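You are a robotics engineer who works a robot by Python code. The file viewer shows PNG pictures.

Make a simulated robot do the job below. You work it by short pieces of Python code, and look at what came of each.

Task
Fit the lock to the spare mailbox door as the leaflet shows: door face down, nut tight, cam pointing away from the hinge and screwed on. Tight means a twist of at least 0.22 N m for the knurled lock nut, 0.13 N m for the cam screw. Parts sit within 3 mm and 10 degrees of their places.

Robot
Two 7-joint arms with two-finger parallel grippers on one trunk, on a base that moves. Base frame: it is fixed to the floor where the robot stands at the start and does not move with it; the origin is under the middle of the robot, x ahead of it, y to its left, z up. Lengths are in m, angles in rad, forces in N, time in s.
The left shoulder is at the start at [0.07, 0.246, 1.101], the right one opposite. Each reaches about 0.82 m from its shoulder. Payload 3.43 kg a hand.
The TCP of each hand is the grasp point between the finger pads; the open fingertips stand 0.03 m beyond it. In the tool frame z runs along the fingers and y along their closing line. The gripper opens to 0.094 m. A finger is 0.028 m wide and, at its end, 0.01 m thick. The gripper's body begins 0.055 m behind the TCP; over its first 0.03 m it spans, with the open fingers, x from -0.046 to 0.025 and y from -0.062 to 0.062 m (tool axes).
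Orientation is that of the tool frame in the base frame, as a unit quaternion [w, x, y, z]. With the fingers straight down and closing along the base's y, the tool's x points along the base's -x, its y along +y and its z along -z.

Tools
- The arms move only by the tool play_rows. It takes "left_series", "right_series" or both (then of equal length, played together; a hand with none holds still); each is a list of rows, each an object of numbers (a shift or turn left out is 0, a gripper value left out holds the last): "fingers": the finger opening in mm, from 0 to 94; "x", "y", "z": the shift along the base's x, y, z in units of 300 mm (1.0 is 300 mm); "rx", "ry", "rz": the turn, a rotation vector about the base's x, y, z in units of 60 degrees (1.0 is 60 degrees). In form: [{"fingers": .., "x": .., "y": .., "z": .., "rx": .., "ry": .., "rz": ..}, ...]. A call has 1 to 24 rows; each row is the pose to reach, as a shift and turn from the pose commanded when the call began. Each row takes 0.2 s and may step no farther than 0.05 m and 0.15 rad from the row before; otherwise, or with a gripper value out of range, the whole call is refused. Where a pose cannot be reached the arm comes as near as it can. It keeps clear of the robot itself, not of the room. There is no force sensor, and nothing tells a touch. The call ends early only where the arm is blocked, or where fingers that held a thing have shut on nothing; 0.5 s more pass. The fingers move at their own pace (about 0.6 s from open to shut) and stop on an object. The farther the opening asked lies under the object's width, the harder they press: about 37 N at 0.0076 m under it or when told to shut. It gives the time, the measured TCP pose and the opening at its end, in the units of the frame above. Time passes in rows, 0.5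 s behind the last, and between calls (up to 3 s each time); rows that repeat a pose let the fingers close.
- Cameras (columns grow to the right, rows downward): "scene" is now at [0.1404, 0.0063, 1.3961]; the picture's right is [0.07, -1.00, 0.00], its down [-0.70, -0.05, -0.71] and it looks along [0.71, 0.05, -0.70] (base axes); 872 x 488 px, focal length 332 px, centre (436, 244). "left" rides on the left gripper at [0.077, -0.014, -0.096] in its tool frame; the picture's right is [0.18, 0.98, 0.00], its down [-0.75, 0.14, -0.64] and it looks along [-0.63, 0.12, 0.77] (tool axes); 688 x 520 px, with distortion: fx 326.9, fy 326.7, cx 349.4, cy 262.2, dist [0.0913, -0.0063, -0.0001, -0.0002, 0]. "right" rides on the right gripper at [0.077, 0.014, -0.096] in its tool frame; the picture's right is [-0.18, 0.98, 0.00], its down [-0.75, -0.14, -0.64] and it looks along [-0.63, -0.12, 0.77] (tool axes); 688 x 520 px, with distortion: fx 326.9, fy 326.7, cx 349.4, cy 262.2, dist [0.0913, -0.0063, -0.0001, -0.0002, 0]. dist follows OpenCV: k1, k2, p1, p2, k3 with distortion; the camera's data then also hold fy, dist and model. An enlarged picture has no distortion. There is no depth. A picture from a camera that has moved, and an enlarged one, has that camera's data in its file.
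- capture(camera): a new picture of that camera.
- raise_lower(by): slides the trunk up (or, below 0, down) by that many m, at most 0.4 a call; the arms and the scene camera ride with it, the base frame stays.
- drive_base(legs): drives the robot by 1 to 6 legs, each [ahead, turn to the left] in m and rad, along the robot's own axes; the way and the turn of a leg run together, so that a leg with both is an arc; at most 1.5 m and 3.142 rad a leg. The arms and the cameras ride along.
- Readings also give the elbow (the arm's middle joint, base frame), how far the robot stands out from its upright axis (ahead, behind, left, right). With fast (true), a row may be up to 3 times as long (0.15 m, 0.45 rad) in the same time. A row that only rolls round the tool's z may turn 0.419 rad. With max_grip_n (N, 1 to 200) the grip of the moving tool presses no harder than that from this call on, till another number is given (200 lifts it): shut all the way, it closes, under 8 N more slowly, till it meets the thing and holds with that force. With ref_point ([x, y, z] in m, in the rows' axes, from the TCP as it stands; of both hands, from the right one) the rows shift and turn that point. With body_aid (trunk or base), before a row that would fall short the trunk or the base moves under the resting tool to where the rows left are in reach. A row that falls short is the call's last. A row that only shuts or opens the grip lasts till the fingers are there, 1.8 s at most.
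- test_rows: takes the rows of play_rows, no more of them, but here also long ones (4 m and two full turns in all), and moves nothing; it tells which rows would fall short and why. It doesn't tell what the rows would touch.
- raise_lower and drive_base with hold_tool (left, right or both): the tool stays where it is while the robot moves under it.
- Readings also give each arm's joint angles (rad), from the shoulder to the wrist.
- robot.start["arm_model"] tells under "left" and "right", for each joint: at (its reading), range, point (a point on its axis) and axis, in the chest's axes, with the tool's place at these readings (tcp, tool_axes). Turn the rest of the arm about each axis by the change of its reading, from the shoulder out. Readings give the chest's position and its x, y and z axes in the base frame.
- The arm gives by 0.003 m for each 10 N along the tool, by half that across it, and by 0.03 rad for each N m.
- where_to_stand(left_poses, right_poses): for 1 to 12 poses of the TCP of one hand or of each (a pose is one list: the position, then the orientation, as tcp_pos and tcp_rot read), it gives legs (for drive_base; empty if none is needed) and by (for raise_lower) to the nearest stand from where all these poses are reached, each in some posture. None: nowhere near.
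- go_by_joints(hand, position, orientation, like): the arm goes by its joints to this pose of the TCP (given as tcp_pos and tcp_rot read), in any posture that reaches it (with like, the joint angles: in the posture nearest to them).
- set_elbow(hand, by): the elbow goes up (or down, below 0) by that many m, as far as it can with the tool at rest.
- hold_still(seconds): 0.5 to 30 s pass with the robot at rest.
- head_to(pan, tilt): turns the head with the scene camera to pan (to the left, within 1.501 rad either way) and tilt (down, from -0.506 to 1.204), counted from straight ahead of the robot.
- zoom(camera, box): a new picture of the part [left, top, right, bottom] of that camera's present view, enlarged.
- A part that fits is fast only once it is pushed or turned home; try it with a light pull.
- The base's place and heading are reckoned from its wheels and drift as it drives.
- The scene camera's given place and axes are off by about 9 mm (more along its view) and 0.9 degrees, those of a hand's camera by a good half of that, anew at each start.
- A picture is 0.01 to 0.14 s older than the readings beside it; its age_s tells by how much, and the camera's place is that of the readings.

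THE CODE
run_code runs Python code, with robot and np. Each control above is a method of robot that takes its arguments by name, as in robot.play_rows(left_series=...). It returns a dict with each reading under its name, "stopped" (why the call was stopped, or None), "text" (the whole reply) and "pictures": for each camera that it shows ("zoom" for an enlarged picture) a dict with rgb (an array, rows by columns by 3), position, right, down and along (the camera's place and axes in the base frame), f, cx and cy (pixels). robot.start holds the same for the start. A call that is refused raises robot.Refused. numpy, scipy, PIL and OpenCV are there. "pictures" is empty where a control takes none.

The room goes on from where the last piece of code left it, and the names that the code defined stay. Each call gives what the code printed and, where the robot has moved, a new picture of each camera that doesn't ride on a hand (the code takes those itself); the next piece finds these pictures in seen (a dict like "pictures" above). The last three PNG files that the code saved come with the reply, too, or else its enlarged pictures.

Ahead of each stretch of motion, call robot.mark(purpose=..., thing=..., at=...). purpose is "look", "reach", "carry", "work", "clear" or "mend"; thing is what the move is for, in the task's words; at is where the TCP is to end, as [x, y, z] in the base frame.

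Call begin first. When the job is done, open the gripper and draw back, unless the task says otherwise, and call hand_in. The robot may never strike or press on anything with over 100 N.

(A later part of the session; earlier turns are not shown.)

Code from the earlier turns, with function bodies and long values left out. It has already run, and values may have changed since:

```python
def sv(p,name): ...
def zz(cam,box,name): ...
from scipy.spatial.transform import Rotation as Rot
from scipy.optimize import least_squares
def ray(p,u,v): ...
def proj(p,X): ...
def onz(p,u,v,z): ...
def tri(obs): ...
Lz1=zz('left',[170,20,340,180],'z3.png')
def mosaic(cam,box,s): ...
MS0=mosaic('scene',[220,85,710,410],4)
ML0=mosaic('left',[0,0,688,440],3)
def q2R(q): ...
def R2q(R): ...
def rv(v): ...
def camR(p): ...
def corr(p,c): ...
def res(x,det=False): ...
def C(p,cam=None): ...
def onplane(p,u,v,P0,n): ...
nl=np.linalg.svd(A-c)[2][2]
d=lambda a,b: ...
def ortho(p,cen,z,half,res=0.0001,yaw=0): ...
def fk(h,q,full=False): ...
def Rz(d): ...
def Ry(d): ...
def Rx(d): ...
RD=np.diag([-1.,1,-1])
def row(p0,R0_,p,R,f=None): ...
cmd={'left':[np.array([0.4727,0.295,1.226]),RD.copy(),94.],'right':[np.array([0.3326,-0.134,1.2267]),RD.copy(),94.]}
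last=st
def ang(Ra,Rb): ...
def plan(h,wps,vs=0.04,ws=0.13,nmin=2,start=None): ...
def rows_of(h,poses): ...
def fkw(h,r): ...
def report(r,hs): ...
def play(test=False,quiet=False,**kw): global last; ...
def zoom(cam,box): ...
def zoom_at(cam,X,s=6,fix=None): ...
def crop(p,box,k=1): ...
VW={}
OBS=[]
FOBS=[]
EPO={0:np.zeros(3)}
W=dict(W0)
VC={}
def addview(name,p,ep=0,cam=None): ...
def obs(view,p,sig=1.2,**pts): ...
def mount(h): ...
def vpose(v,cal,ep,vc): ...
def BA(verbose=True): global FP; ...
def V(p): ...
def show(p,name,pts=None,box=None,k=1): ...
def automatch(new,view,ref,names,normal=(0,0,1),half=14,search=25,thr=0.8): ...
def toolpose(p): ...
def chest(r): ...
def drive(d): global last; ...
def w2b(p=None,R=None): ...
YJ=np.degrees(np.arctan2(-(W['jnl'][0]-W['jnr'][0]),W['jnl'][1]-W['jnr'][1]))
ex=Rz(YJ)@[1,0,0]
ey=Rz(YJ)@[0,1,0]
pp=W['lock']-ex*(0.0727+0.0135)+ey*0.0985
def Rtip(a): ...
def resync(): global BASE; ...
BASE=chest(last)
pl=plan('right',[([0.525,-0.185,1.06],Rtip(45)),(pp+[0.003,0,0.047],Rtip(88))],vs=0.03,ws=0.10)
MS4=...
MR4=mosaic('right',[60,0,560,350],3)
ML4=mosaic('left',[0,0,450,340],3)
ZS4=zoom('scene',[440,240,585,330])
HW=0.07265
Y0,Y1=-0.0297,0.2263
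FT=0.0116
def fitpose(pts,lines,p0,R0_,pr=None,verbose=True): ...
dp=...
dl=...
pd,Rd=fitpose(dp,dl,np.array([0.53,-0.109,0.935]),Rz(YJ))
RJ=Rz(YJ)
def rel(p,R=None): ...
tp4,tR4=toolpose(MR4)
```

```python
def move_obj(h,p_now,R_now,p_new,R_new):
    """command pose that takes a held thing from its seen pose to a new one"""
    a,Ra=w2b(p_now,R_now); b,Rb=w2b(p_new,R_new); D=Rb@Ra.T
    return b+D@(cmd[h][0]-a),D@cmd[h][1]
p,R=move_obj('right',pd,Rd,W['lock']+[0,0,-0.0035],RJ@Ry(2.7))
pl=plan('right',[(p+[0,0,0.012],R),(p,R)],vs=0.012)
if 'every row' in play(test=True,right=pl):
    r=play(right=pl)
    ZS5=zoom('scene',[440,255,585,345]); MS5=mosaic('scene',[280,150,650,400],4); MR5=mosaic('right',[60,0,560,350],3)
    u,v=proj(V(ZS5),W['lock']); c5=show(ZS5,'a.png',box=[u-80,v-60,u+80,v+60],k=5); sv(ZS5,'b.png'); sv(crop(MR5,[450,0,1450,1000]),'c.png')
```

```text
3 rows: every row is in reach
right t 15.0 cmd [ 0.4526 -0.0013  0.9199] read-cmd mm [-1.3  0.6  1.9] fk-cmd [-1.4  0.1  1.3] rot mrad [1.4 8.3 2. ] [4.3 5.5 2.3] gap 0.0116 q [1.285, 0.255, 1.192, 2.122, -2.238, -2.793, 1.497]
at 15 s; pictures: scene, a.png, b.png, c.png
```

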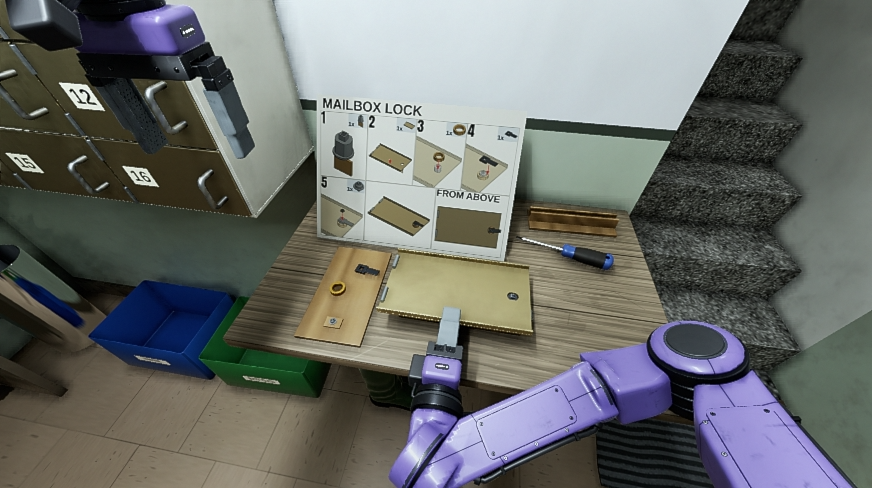

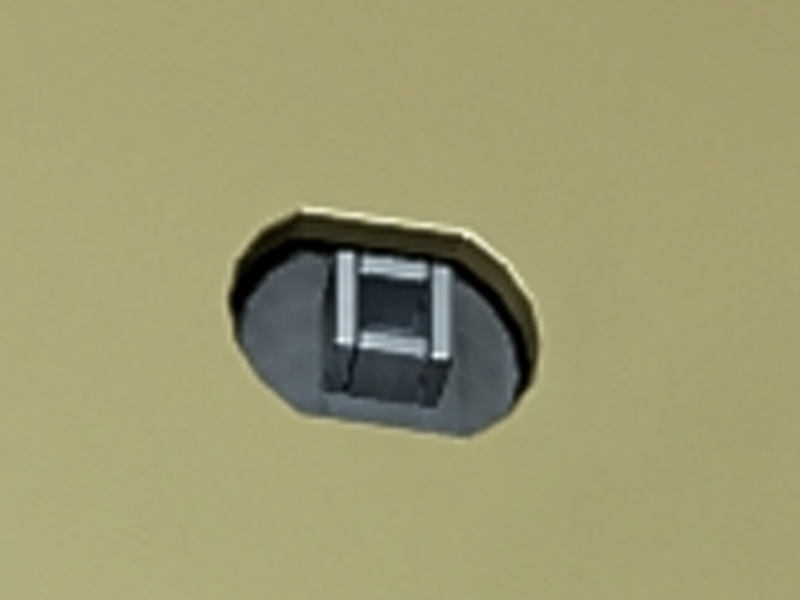

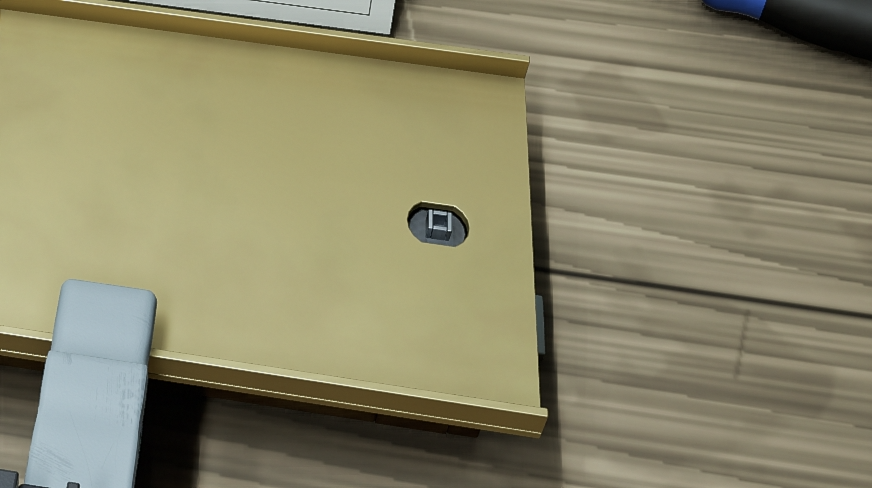

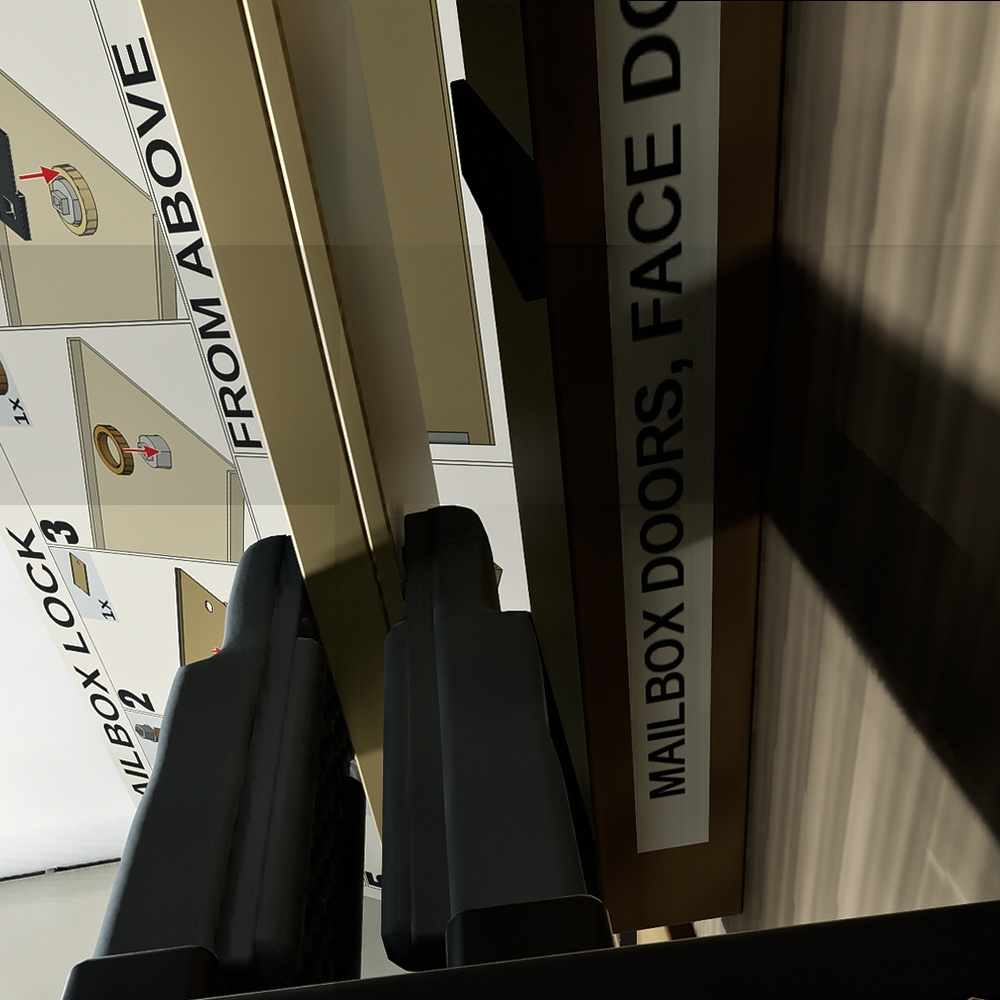

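```python
addview('S5',MS5,2); addview('R5',MR5,2); ZS5['view']='S5'; c5['view']='S5'
# more leaflet and label points for the hand camera
obs('R4',MR4,sig=1.5,lf6=(660,444),lf7=(1014,434),lb1=(1220,846),lb2=(1292,834))
obs('S4',MS4,sig=1.5,lf6=(632,82),lf7=(618,363),lb1=(525,652),lb2=(526,670))
obs('S0',MS0,sig=1.5,lf6=(870,307),lf7=(856,590),lb1=(767,866),lb2=(768,883))
BA(False)
print(automatch(MS5,'S5',MS4,['bfl','bnr','bnl','cam','nut','screw','sdhole','sdtip','rackr','lf1','lf3','lf4','lf5']))
print(automatch(MR5,'R5',MR4,['lf5','lf6','lf7'],nl))
obs('R5',MR5,sig=2,lb1=(450+638,852),lb2=(450+709,841),f2fr=(450+451,81),f2fl=(450+461,176),tjl=(450+743,914))
obs('S5',c5,sig=3,s_fl=(336,250),s_fr=(451,265),s_nr=(451,359),s_nl=(335,343))
BA(); 
tp5,tR5=toolpose(MR5); pd5=tp5+tR5@tR4.T@(pd-tp4); Rd5=tR5@tR4.T@Rd; print('by hand cam',rel(pd5,Rd5))
dp=[(ZS5,(HW,Y0,FT),(529,56)),(ZS5,(-HW,Y0,FT),(547.5,415)),(ZS5,(-HW,Y0,0),(540.5,436)),
(c5,(-0.0085,0.0053,0.003),(303,413)),(c5,(-0.0085,-0.0053,0.003),(470,437)),(c5,(0.0085,0.0053,0.003),(302,208)),(c5,(0.0085,-0.0053,0.003),(467,232))]
dl=[(MR5,)+d[1:] for d in dl]
pd5,Rd5=fitpose(dp,dl,pd5,Rd5); print(rel(pd5,Rd5))
```

```text
['bfl', 'bnr', 'bnl', 'cam', 'nut', 'screw', 'sdhole', 'sdtip', 'rackr', 'lf1', 'lf3', 'lf4', 'lf5']
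['lf5', 'lf6', 'lf7']
cost 60.3 bad []
scene [ 0.0025 -0.0022  0.0105 -0.0101  0.0041 -0.0116]
right [ 0.0027  0.0012  0.001  -0.0024  0.0052  0.0065]
left [-0.0067  0.0024  0.0032  0.0022 -0.0002  0.0047]
FP [0.0138 0.0298 0.001 ] EPO {0: array([0., 0., 0.]), 1: array([-0.0026, -0.0014,  0.0031]), 2: array([-0.0012,  0.0002,  0.002 ])}
R1 [-0.1  0.1 -0.2  0.  -0.1  0.2]
R2 [-0.  -0.2  0.3 -0.   0.1  0.4]
S2 [0.  0.2 0.  0.3 0.  0.1]
S4 [ 0.1  0.  -0.1 -0.  -0.2 -0.1]
R4 [-0.3  0.2  0.2  0.1 -0.4  0.4]
L4 [-0.1  0.1  0.   0.   0.2 -0.1]
S5 [ 0.  -0.1  0.  -0.1 -0.   0. ]
R5 [ 0.3 -0.1 -0.3  0.4  0.6 -0.5]
by hand cam (array([-1.83,  0.21, -2.7 ]), array([ 0.03,  2.22, -0.09]))
resid [-1.5 -0.1  0.4  0.9 -1.1  1.4 -0.2  0.8 -0.3 -0.   1.2  0.2 -0.3 -1.5 -0.1  1.4 -0.7 -0.7  1.5 -0.6]
(array([-1.74,  0.51, -2.71]), array([-0.07,  2.26,  0.03]))
at 15 s; pictures: none, as the robot has not moved
```

```python
def shift(h,d,n=2,f=None):
    p0,R,f0=cmd[h]; d=np.array(d,float)
    return [(p0+d*(i+1)/n,R,f0 if f is None else f) for i in range(n)]
r=play(right=shift('right',RJ@[0.0017,-0.0004,-0.002]))
def lockview(name,w=80,k=5,box=[440,255,585,345],dz=0):
    Z=zoom('scene',box); u,v=proj(V(Z),W['lock']+[0,0,dz]); c=show(Z,name,box=[u-w,v-w*0.75,u+w,v+w*0.75],k=k); return Z,c
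ZS6,c6=lockview('a.png'); MR6=mosaic('right',[60,0,560,350],3)
addview('R6',MR6,2); VC['R6']=np.zeros(6)
print(automatch(MR6,'R6',MR5,['lf5','lf6','lf7','lb1','lb2','f2fr','f2fl','tjl'],ex)); BA(False); print(VC['R6'])
tp6,tR6=toolpose(MR6); tp5,tR5=toolpose(MR5); pd6=tp6+tR6@tR5.T@(pd5-tp5); Rd6=tR6@tR5.T@Rd5; print('by hand cam',rel(pd6,Rd6))
```

```text
right t 16.1 cmd [ 0.4542 -0.0018  0.9179] read-cmd mm [-0.5  0.   1.5] fk-cmd [-0.8 -0.6  0.5] rot mrad [3.3 6.2 2. ] [4.1 3.9 1. ] gap 0.0116 q [1.293, 0.255, 1.18, 2.115, -2.243, -2.78, 1.501]
['lf5', 'lf6', 'lf7', 'lb1', 'lb2', 'f2fr', 'f2fl']
[ 0.0005 -0.0005  0.0002 -0.0004  0.0001  0.0001]
by hand cam (array([-0.19, -0.6 , -4.59]), array([-0.08,  2.09, -0.04]))
at 16 s; pictures: scene, a.png
```

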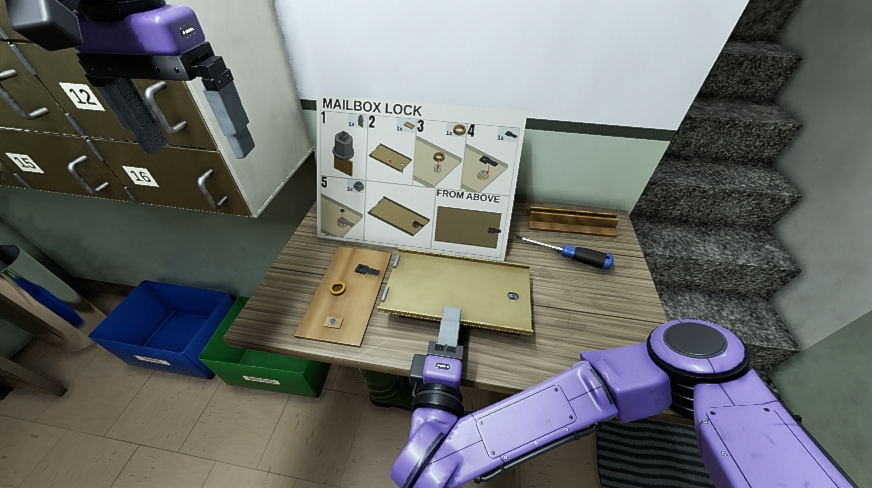

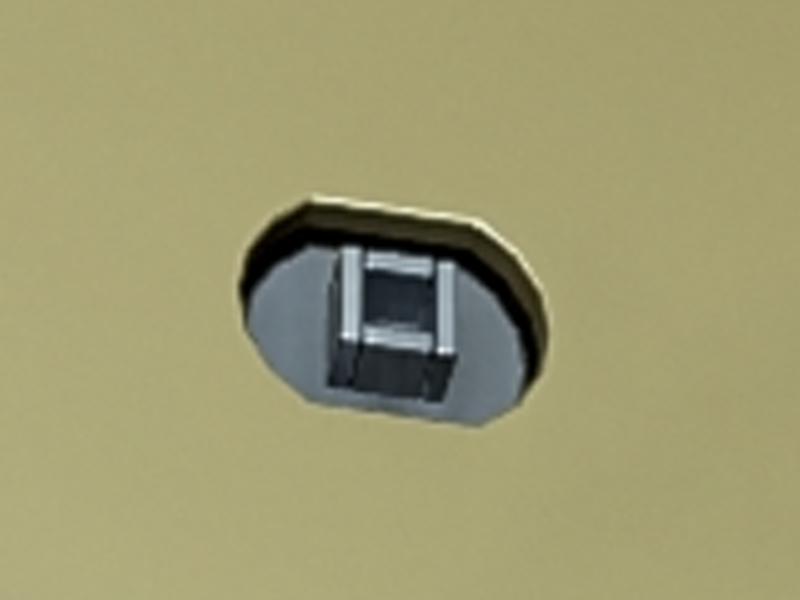

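```python
r=play(right=shift('right',RJ@[0.0001,0.0001,-0.0055],3))
ZS7,c7=lockview('a.png')
```

```text
right t 17.2 cmd [ 0.4543 -0.0017  0.9124] read-cmd mm [-0.6  0.3  1.4] fk-cmd [-1.1 -0.3  1.4] rot mrad [5.2 4.2 2. ] [4.3 3.  1.8] gap 0.0116 q [1.29, 0.25, 1.169, 2.105, -2.25, -2.775, 1.508]
at 17 s; pictures: scene, a.png
```

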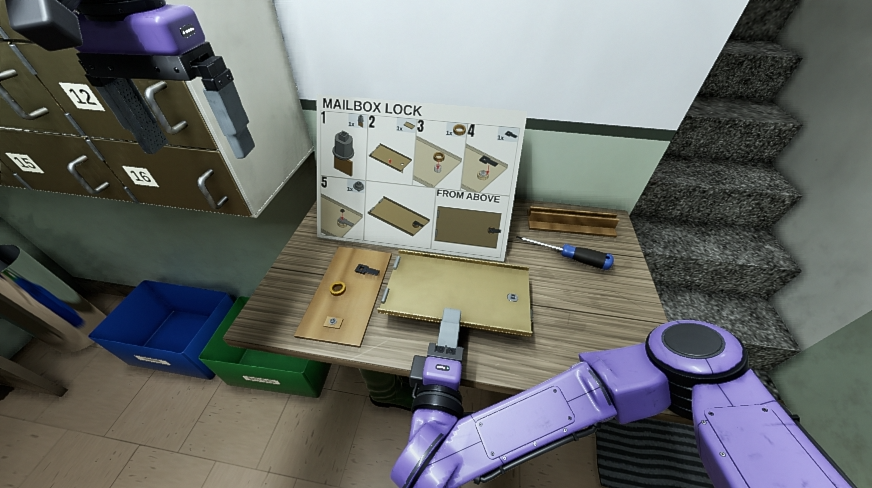

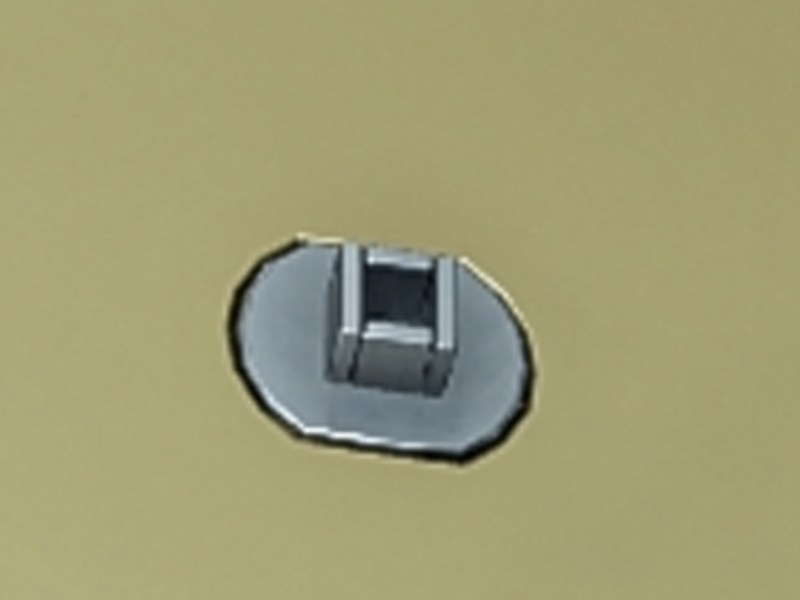

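```python
ph=W['lock']+[0,0,-0.0098]
p,R=move_obj('right',ph,RJ,ph+[0,0,-0.0097],RJ@Ry(0.7))
pl=plan('right',[(p,R)],vs=0.004)
if 'every row' in play(test=True,right=pl):
    r=play(right=pl)
    ZS8,c8=lockview('a.png'); MR8=mosaic('right',[200,0,560,350],3); sv(MR8,'b.png')
```

```text
3 rows: every row is in reach
right t 18.3 cmd [ 0.4544 -0.0018  0.9037] read-cmd mm [-1.1  0.3  2.4] fk-cmd [-1.9 -0.1  1.7] rot mrad [3.6 1.  0.9] [5.7 1.1 2.7] gap 0.0116 q [1.285, 0.244, 1.154, 2.093, -2.255, -2.761, 1.517]
at 18 s; pictures: scene, a.png, b.png
```

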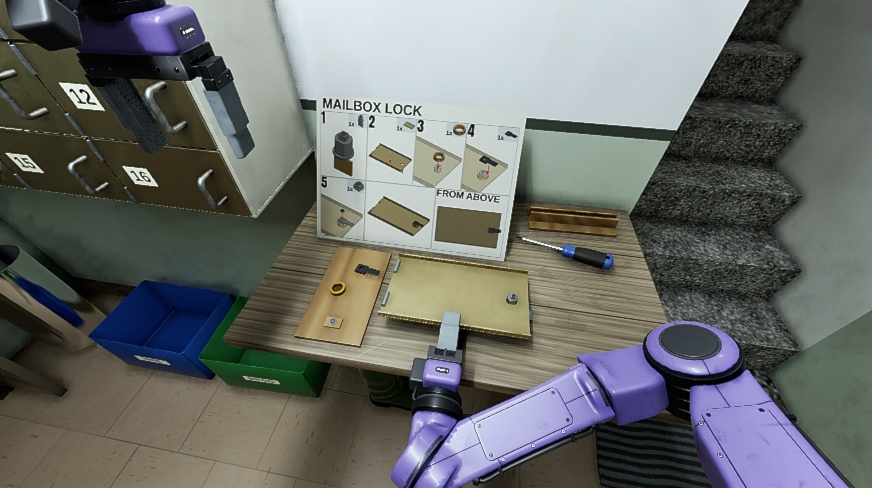

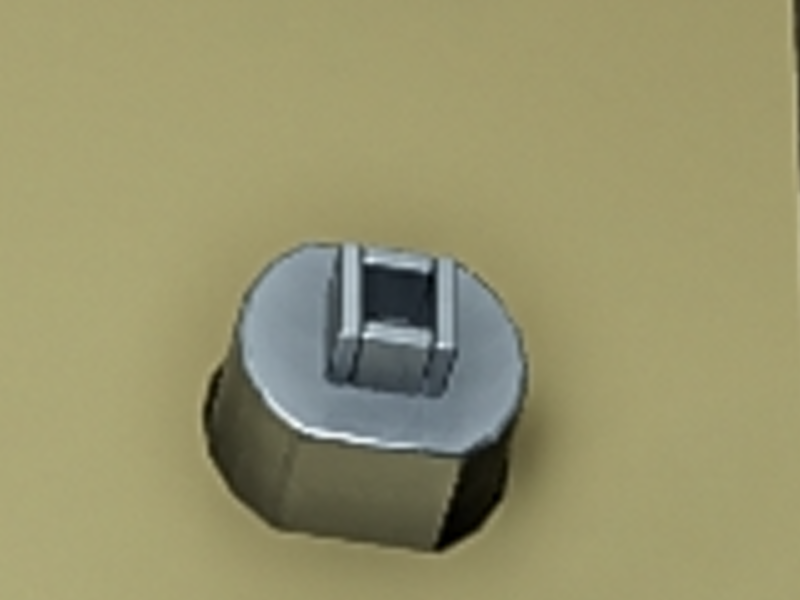

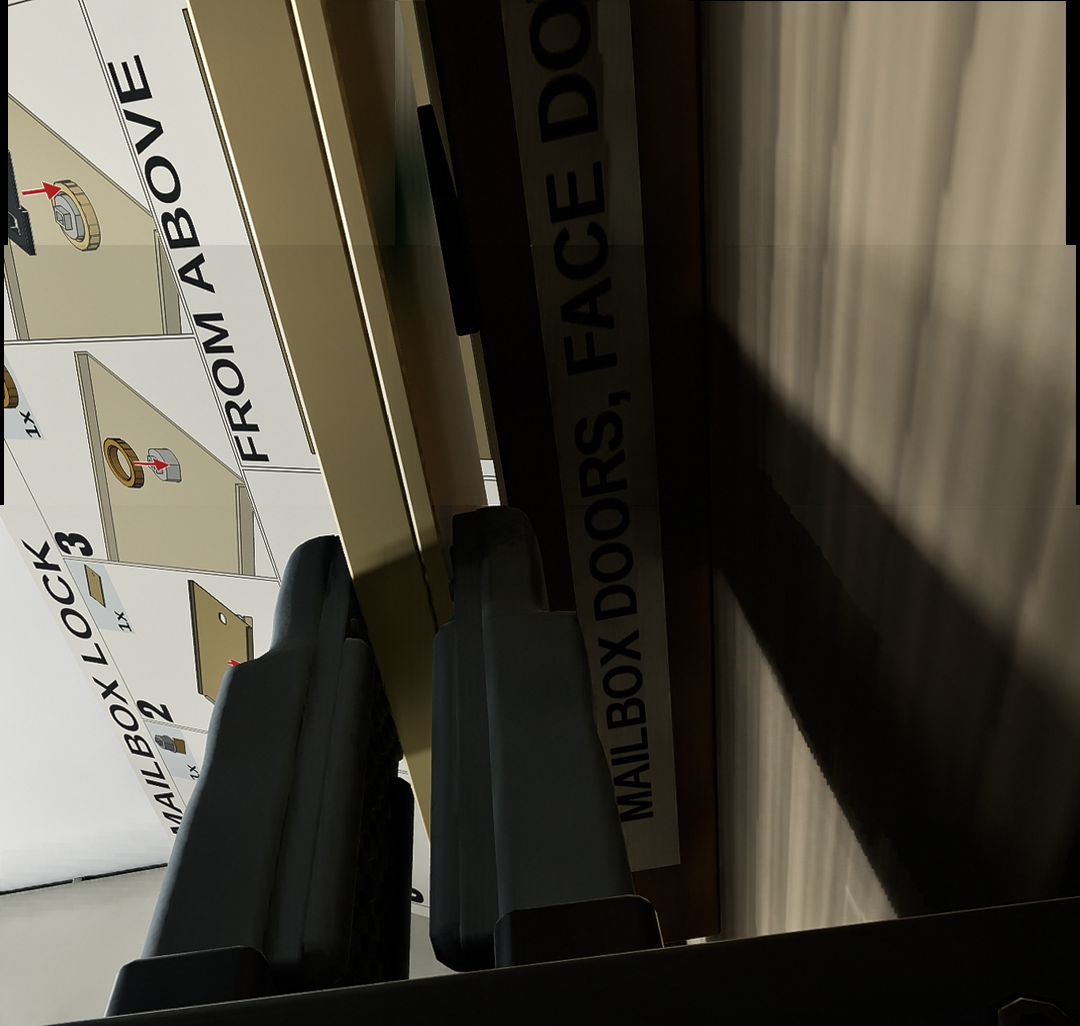

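```python
print(W['nut'],W['cam'],W['screw'],W['bfl'])
p0,R0r,_=cmd['right']; cmd['right'][2]=0.
zt=R0r[:,2]
op=[(p0,R0r,14),(p0,R0r,22),(p0,R0r,33)]
Rpark=RJ@Rx(40)@Rz(90)@RD; ppark=W['lock']+0.014*ex-0.172*ey; ppark[2]=0.96
print(Rpark)
a=plan('right',[(p0-0.03*zt,None)],vs=0.015,start=[p0,R0r,33])
b=plan('right',[(p0-0.03*zt+[0,-0.012,0.065],None,50),([0.47,-0.16,1.01],rv(0.5*Rot.from_matrix(Rpark@R0r.T).as_rotvec())@R0r,80),(ppark,Rpark,94)],vs=0.035,start=a[-1])
pn,Rn=w2b(W['nut']+[0,0,0.03+0.03],RJ@RD)
l=plan('left',[(pn+[-0.01,0.01,0.09],Rn,60),(pn,Rn,52)],vs=0.03)
print(len(a),len(b),len(l))
play(test=True,right=a+b,left=[tuple(cmd['left'])]*(len(a)+len(b)-len(l))+l)
```

```text
[0.5463 0.2194 0.8767] [0.5996 0.1857 0.8753] [0.4734 0.2066 0.8782] [0.6627 0.2522 0.8666]
[[-0.0649 -0.9964  0.0545]
 [-0.7633  0.0847  0.6405]
 [-0.6428  0.     -0.766 ]]
3 20 11
23 rows: right hand would fall short: row 10, 11, 12, 13, 14, 15, 16, 17, 18, 19, 20, 21, 22, 23 (row 10: joint 4 at its end (1 is at the shoulder); short by 0.018 m and 0.087 rad; another posture of the arm reaches the last pose; with body_aid the robot looks for a place from which the rows are in reach)
at 18 s; pictures: scene
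```

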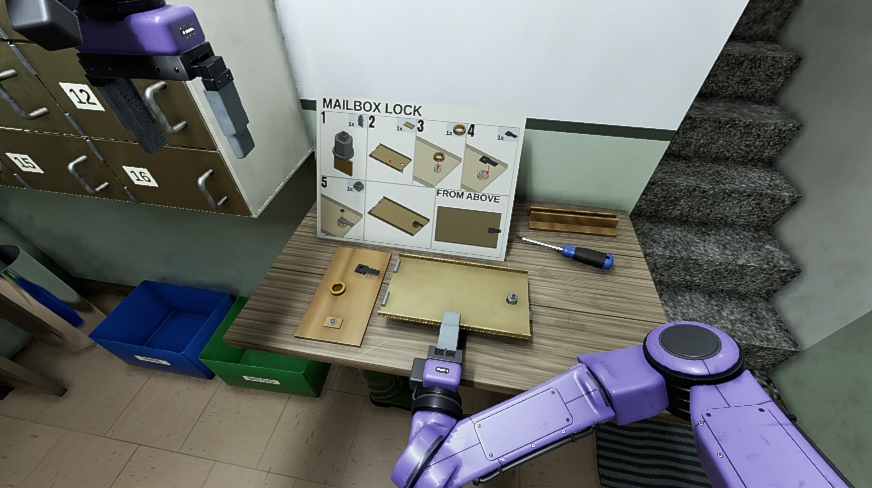

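```python
b=plan('right',[(p0-0.03*zt+[0.002,0,0.06],None,45),([0.53,-0.13,1.02],rv(0.5*Rot.from_matrix(Rpark@R0r.T).as_rotvec())@R0r,75),(ppark,Rpark,94)],vs=0.035,start=a[-1])
n=len(op)+len(a)+len(b)
ll=[tuple(cmd['left'])]*(len(b)-len(l))+l
if 'every row' in play(test=True,right=a+b,left=[tuple(cmd['left'])]*len(a)+ll):
    robot.mark(purpose='clear',thing='spare mailbox door',at=ppark.tolist())
    r=play(right=op+a)
    ZS9,c9=lockview('a.png'); sv(ZS9,'b.png'); sv(robot.capture(camera='right')['pictures']['right'],'c.png')
```

```text
22 rows: every row is in reach
right t 21.0 cmd [0.4246 0.0009 0.905 ] read-cmd mm [-1.1 -2.1  1.2] fk-cmd [-0.4 -0.5  2.1] rot mrad [1.8 5.1 2.9] [3.1 4.3 0.6] gap 0.0329 q [1.103, 0.271, 1.253, 2.145, -2.356, -2.868, 1.435]
at 21 s; pictures: scene, a.png, b.png, c.png
```

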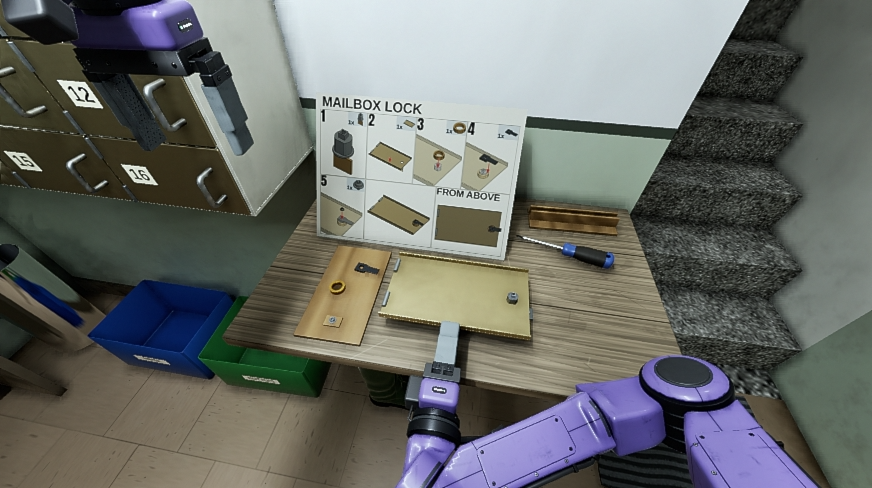

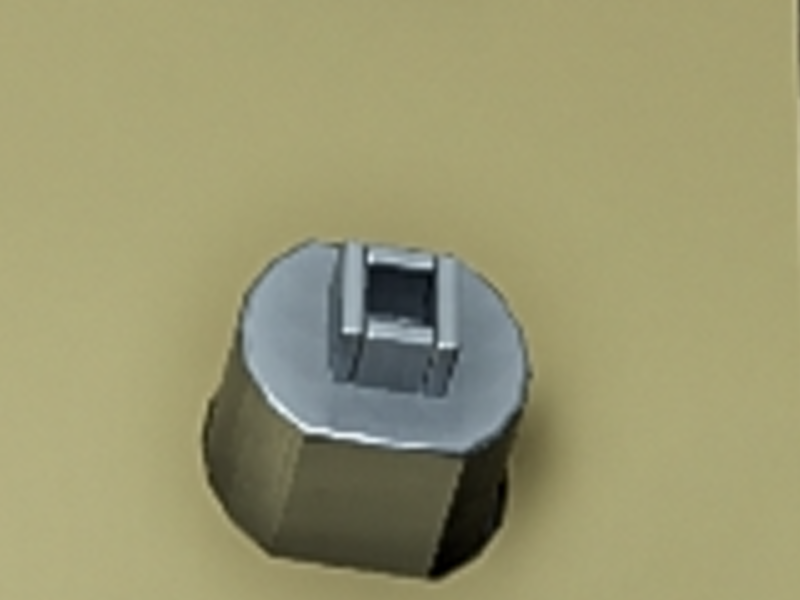

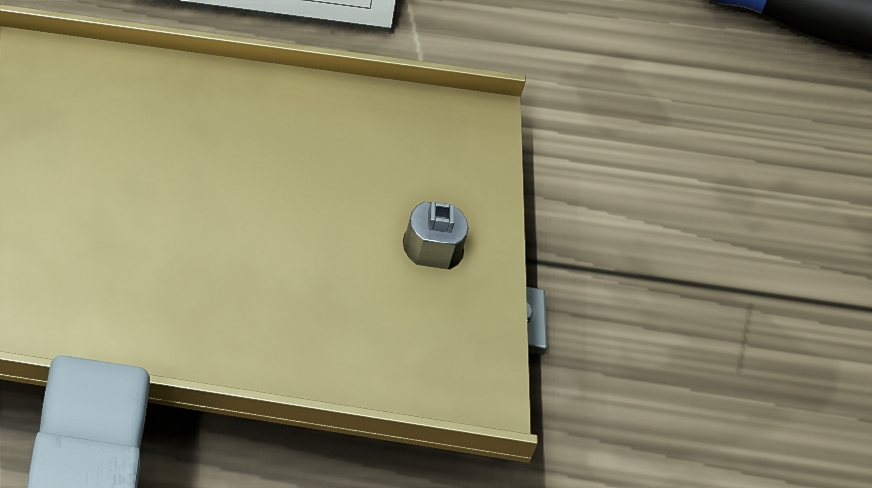

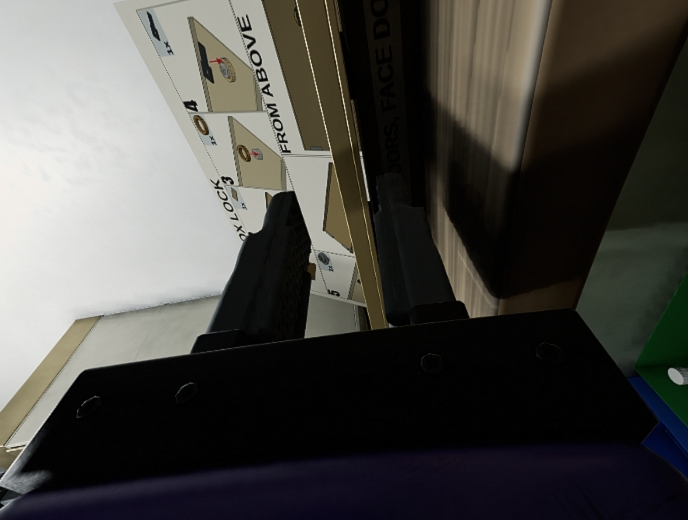

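```python
if 'every row' in play(test=True,right=b,left=ll):
    robot.mark(purpose='reach',thing='knurled lock nut',at=(W['nut']+[0,0,0.022]).tolist())
    r=play(right=b,left=ll); print(r['text'])
    ML10=mosaic('left',[0,0,688,350],3); MR10=mosaic('right',[150,60,560,350],3); MS10=mosaic('scene',[280,150,650,400],4)
    sv(ML10,'a.png'); sv(MR10,'b.png')
```

```text
19 rows: every row is in reach
left t 25.3 cmd [0.548  0.2183 0.9367] read-cmd mm [-1.9 -0.9  0. ] fk-cmd [-1.3 -1.  -1.6] rot mrad [ 0.  0. -1.] [ 0.8 -0.3 -0.7] gap 0.0531 q [2.468, 0.351, 0.367, 1.709, -0.323, -1.112, 0.7]
right t 25.3 cmd [ 0.527  -0.2817  0.96  ] read-cmd mm [-0.8 -1.9  1.9] fk-cmd [-0.  -0.8  1. ] rot mrad [4.5 0.3 0.7] [6.1 3.5 3.3] gap 0.093 q [1.466, 1.293, 1.703, 1.723, -0.518, -1.522, -0.698]
time_s: 25.3
left_tcp_pos: [0.5461, 0.2174, 0.9367]
left_tcp_rot: [0.0, 0.044, 0.999, 0.0]
left_finger_gap: 0.0531
left_joint angles: [2.468, 0.351, 0.367, 1.709, -0.323, -1.112, 0.7]
left_elbow: [0.2854, 0.3348, 1.3029]
right_tcp_pos: [0.5262, -0.2836, 0.9619]
right_tcp_rot: [0.253, -0.635, 0.691, 0.233]
right_finger_gap: 0.093
right_joint angles: [1.466, 1.293, 1.703, 1.723, -0.518, -1.522, -0.698]
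right_elbow: [0.2048, -0.5167, 1.0934]
left joints allow a turn about the tool's z of: [4.363, -2.967]
right joints allow a turn about the tool's z of: [3.84, -2.443]
trunk travel left (down, up): [-0.682, 0.158]
robot x, y, heading: [0.0228, -0.0015, 0.002]
stands out: [0.585, 0.272, 0.407, 0.581]
chest position: [0.0229, -0.0011, 1.102]
chest axes: [[1.0, 0.0021, -0.0001], [-0.0021, 1.0, 0.0001], [0.0001, -0.0001, 1.0]]
head pan, tilt: [0.07, 0.782]
at 25 s; pictures: scene, b.png
```

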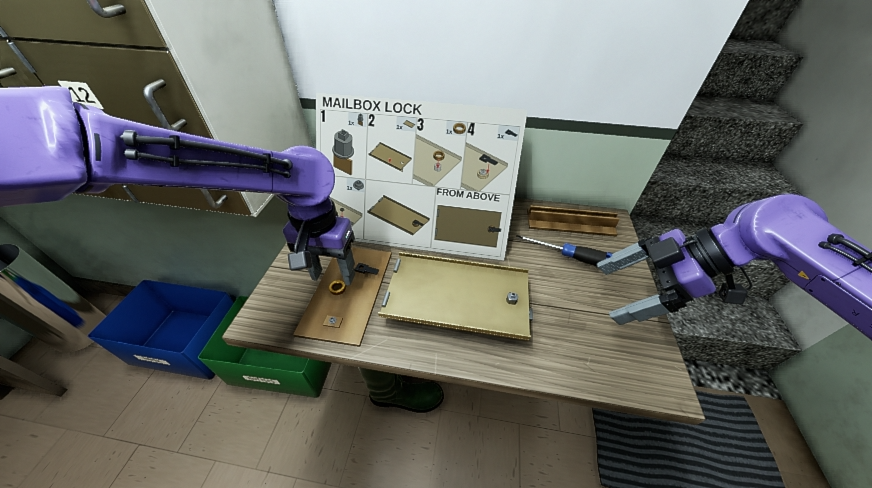

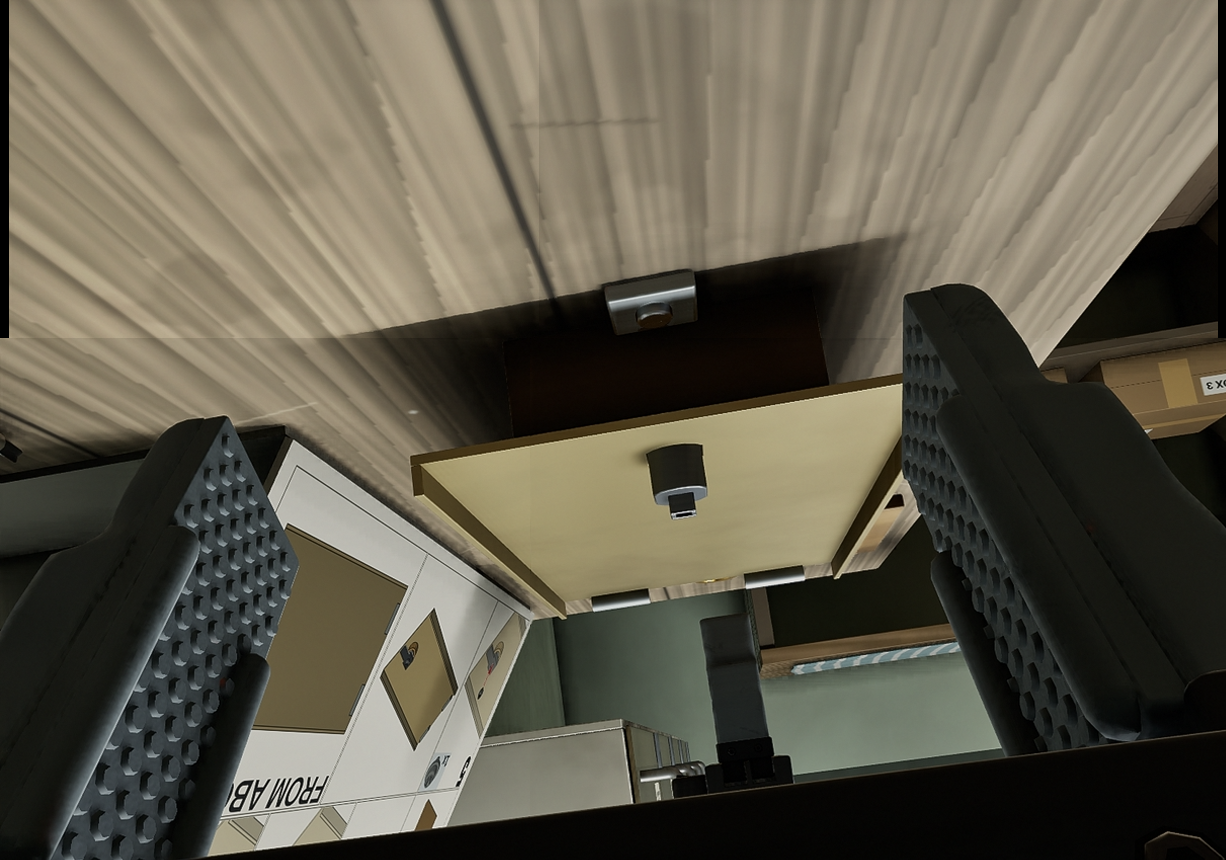

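View /workdir/runs/start0/a.png

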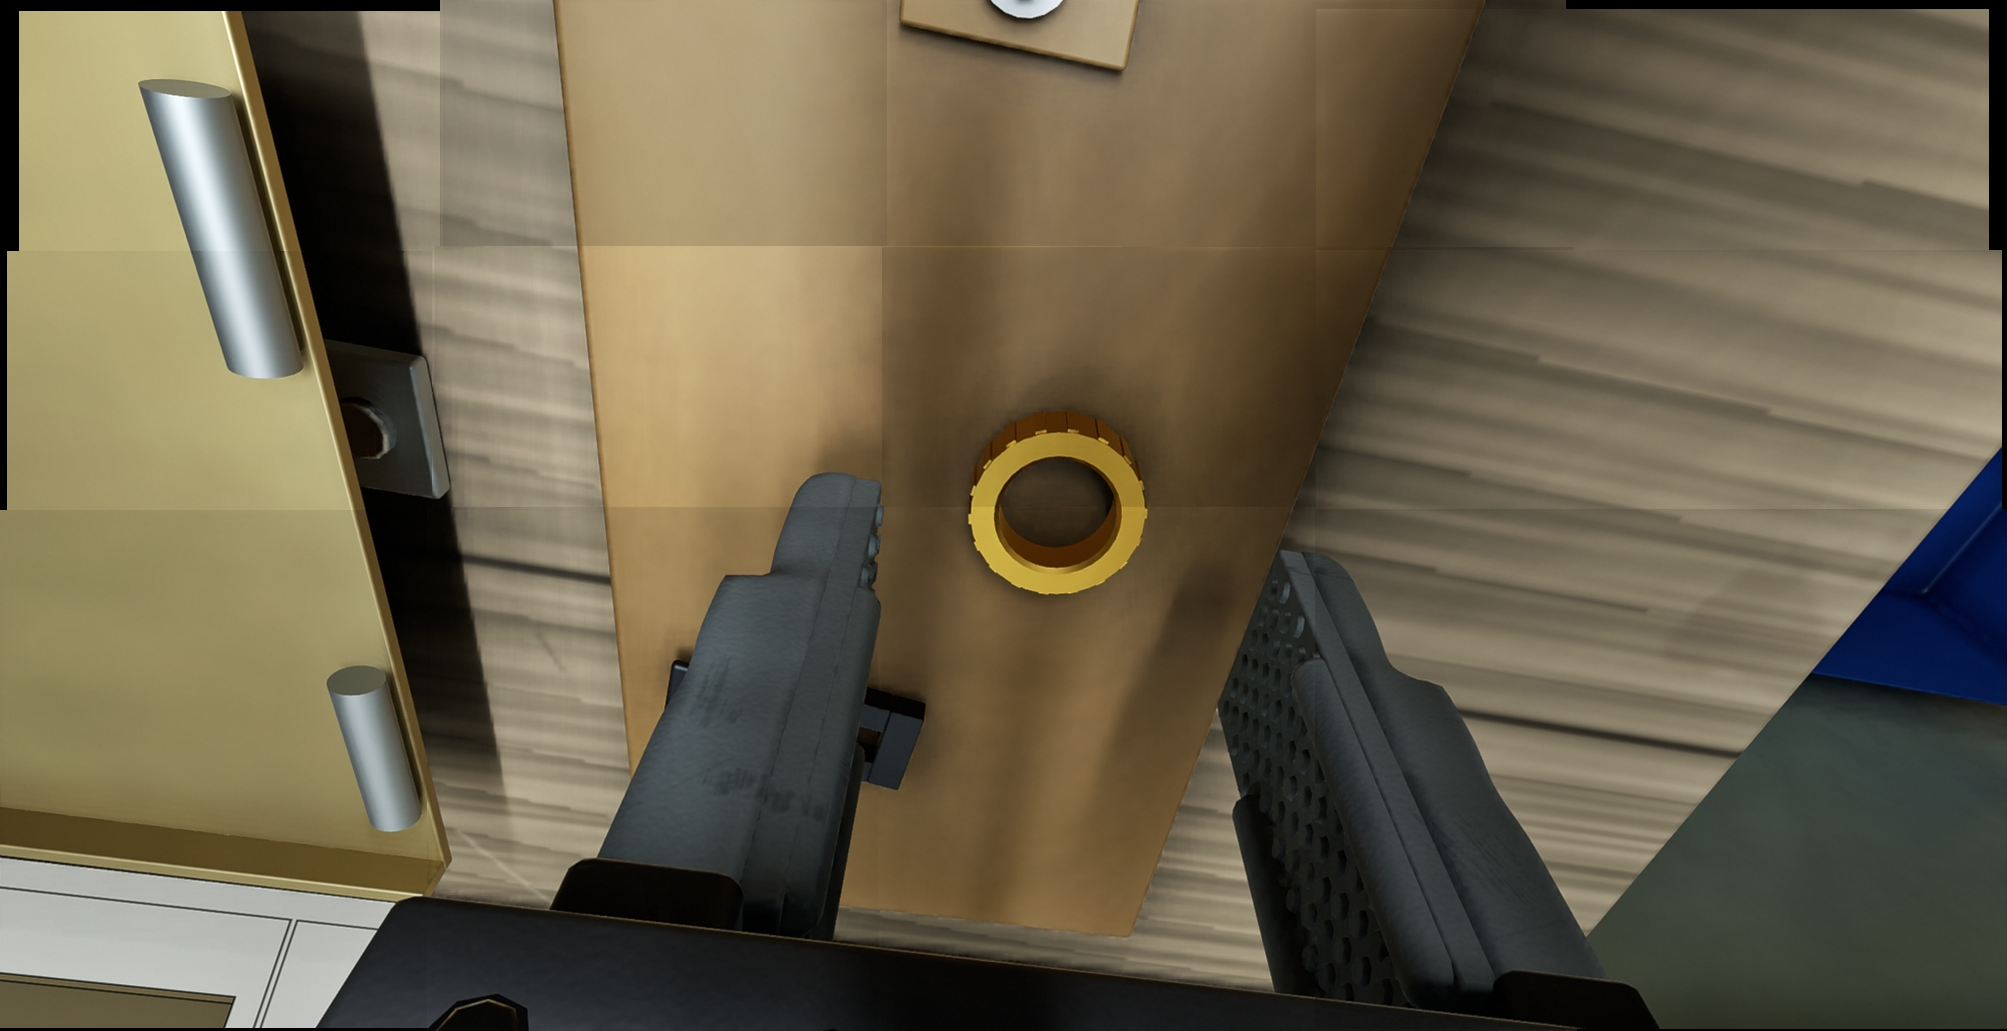

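```python
addview('L10',ML10,2); addview('R10',MR10,2); addview('S10',MS10,2)
def circ(p,uvs,z):
    X=np.array([onz(V(p),*uv,z)[:2] for uv in uvs]); A=np.c_[2*X,np.ones(len(X))]; s=np.linalg.lstsq(A,(X**2).sum(1),rcond=None)[0]
    r=np.sqrt(s[2]+s[:2]@s[:2]); return np.r_[s[:2],z],r,np.abs(np.linalg.norm(X-s[:2],axis=1)-r).max()
nut_uv=[(1057,431),(1120,452),(1145,502),(1130,556),(1070,593),(1005,579),(971,505),(1000,452)]
cn,rn,e=circ(ML10,nut_uv,0.8767); print(cn,rn,e)
obs('L10',ML10,nut=proj(V(ML10),cn),bfl=(1130,936),lf7=(236,996),sb_fr=(900,21),sb_fl=(1124,68),br_n=(422,357),br_f=(435,498),c_fl=(898,790),c_nl=(922,718))
obs('L0',Lz1,sb_fr=(373,100),sb_fl=(457,124),sb_nr=(379,34.5),sb_nl=(465.5,60),br_n=(161.5,213),br_f=(161.5,278),c_fl=(369.5,455),c_nl=(383.5,410),nut=(440.5,307),screw=(415.5,82.5))
obs('S0',MS0,sb_fr=(499.5,888),sb_fl=(437,880),sb_nr=(487,923),sb_nl=(422.5,915),br_n=(690,818),br_f=(700,779))
obs('R10',MR10,dot=(413,412),boltR=(655,320),lock=(683,515),lf2=(293,440),lf7=(407,585))
print(automatch(MS10,'S10',MS4,['bnr','bnl','cam','nut','screw','sdtip','rackr','lf1','lf5','lf6','lf7']))
ZR10=zoom_at('right',W['lock']); ZR10['view']='R10'; cR10=show(ZR10,'a.png',box=[244,130,444,300],k=4)
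ZS10,cS10=lockview('b.png'); ZS10['view']=cS10['view']='S10'
for (a_,b_),(u,v) in [((1,-1),(880,480)),((1,1),(1280,550)),((-1,1),(1217,704))]: FOBS.append(('left',a_,b_,0.0531,np.array([(u-ML10['cx'])/ML10['f'],(v-ML10['cy'])/ML10['f']])))
BA(); print(W['nut'],W['lock'],W['bfl'],W['sb_fl'],W['screw'],W['c_fl'])
tp,tR=toolpose(ML10); print(tp,tR.T@(W['nut']-tp), circ(ML10,nut_uv,W['nut'][2]))
```

```text
[0.5468 0.2189 0.8767] 0.01467706922055992 0.00011802691803446813
['bnr', 'nut', 'screw', 'sdtip', 'rackr', 'lf1', 'lf5', 'lf6', 'lf7']
cost 114.7 bad [('R6', 'lf7', np.float64(2.9)), ('R6', 'f2fl', np.float64(14.5))]
scene [ 0.0026 -0.0018  0.0102 -0.0095  0.004  -0.0116]
right [ 0.0027  0.0008  0.0008 -0.0032  0.0056  0.0061]
left [-0.0066  0.0022  0.0028  0.0014 -0.0003  0.0047]
FP [0.0139 0.0303 0.0012] EPO {0: array([0., 0., 0.]), 1: array([-0.0024, -0.0015,  0.0034]), 2: array([-0.0013,  0.0003,  0.002 ])}
R4 [-0.4  0.3  0.1  0.2 -0.2  0.2]
L4 [-0.1  0.1 -0.1  0.2  0.2  0.1]
S5 [ 0.1 -0.1  0.  -0.1 -0.   0.1]
R5 [ 0.2 -0.  -0.4  0.5  0.8 -0.6]
R6 [ 0.5 -0.6  0.1 -0.4  0.3 -0. ]
L10 [-0.5  0.3  0.3 -0.3 -0.  -0.3]
R10 [ 0.  -0.   0.3  0.6 -0.5 -0. ]
S10 [ 0.  -0.1  0.  -0.2 -0.1 -0.2]
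[0.5461 0.2195 0.8768] [ 0.5276 -0.1092  0.9147] [0.6627 0.2525 0.8666] [0.4842 0.2208 0.8721] [0.4734 0.2068 0.8781] [0.6115 0.1938 0.8751]
[0.5454 0.2191 0.9367] [-0.0006  0.0004  0.0599] (array([0.5462, 0.2195, 0.8768]), np.float64(0.014726942398691895), np.float64(0.00012054203255404752))
at 25 s; pictures: a.png, b.png
```

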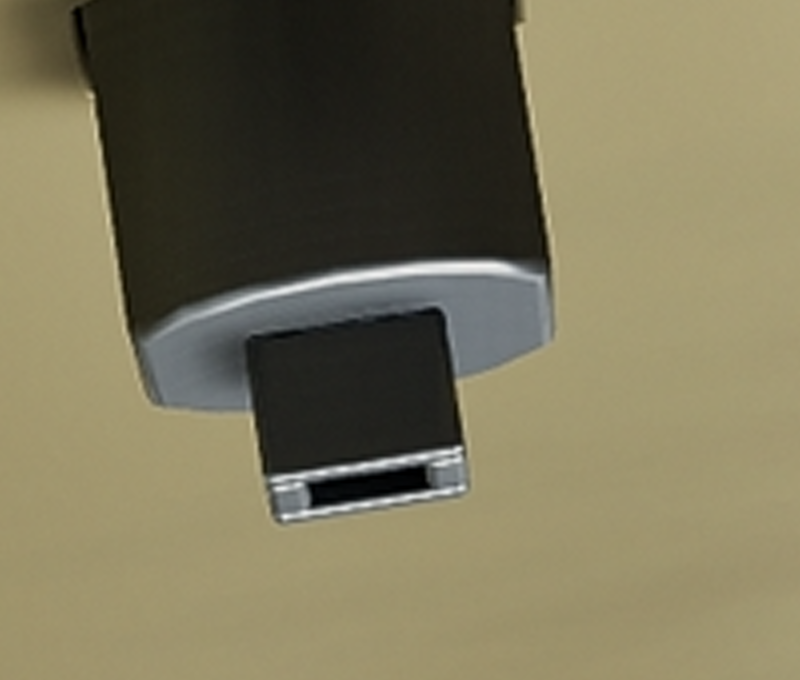

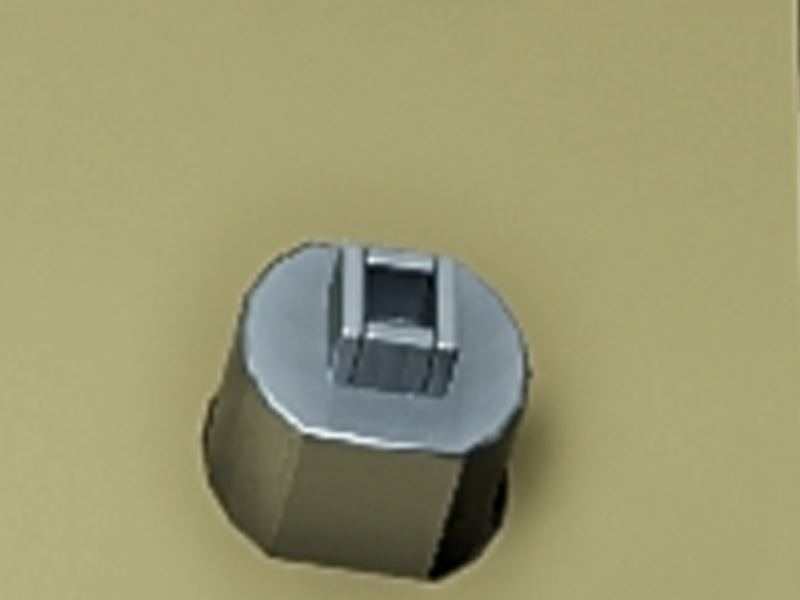

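```python
OBS[:]=[o for o in OBS if o[0]!='R6']; VW.pop('R6'); 
obs('R10',cR10,sig=3,s_fr=(268,481),s_nr=(463,446),s_nl=(469,493),s_fl=(276,526),lock=(369,486.5))
obs('S10',cS10,sig=3,s_fl=(344,241),s_fr=(458,256),s_nr=(458,350),s_nl=(342,335))
BA(False); print(W['lock'],[rel(W[k]) for k in('s_fr','s_nr','s_nl','s_fl')])
print('spigot base',rel(onplane(V(cR10),345,322,W['s_fr'],ey)))
tp,tR=toolpose(ML10); off=cmd['left'][0]-w2b(tp)[0]; print('cmd offset',off)
def RL(y): return w2b(None,RJ@Rz(y)@RD)[1]
pgn=w2b(np.r_[W['nut'][:2],0.8992])[0]+off*[0.75,0.75,0]
ph=w2b(W['lock']+[0,0,0.005+0.0325])[0]
for y0 in (60,85,110,135):
    c=plan('left',[(pgn,RL(0)),(pgn+[0,-0.01,0.065],RL(0)),(ph+[0,0.03,0.02],RL(y0*0.95)),(ph,RL(y0))])
    print(y0); play(test=True,left=c)
    c0_=cmd['left']
    rows=[row(c0_[0],c0_[1],p,R) for p,R,f in c[::3]+[c[-1]]]; k=len(rows)
    rows+=[row(c0_[0],c0_[1],ph-[0,0,0.015],RL(y0-30*i)) for i in range(1,13)]
    print(k,robot.test_rows(left_series=rows)['text'])
```

```text
[ 0.5276 -0.1092  0.9149] [array([ 3.74, -3.72,  0.11]), array([-3.73, -3.72, -0.02]), array([-3.71,  3.68, -0.02]), array([3.79, 3.61, 0.08])]
spigot base [-0.05 -3.72 -5.54]
cmd offset [0.0007 0.0007 0.0001]
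60
16 rows: every row is in reach
7 left hand would fall short: row 16, 17, 18 (row 16: the arm would meet the robot's body; short by 0.0 m and 0.82 rad; another posture of the arm reaches the last pose; with body_aid the robot looks for a place from which the rows are in reach)
85
20 rows: every row is in reach
8 left hand would fall short: row 17, 18, 19, 20 (row 17: the arm would meet the robot's body; short by 0.0 m and 1.274 rad; another posture of the arm reaches the last pose; with body_aid the robot looks for a place from which the rows are in reach)
110
23 rows: left hand would fall short: row 22, 23 (row 22: the arm would meet the robot's body; short by 0.02 m and 0.052 rad; another posture of the arm reaches the last pose; with body_aid the robot looks for a place from which the rows are in reach)
9 left hand would fall short: row 8, 9, 10, 19, 20, 21 (row 8: the arm would meet the robot's body; short by 0.016 m and 0.07 rad; another posture of the arm reaches the last pose; with body_aid the robot looks for a place from which the rows are in reach)
135
27 rows: left hand would fall short: row 21, 22, 23, 24 (row 21: the arm would meet the robot's body; short by 0.026 m and 0.157 rad; another posture of the arm reaches the last pose; with body_aid the robot looks for a place from which the rows are in reach)
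10 left hand would fall short: row 9, 10, 11, 21, 22 (row 9: the arm would meet the robot's body; short by 0.044 m and 0.262 rad; another posture of the arm reaches the last pose; with body_aid the robot looks for a place from which the rows are in reach)
at 25 s; pictures: scene
```

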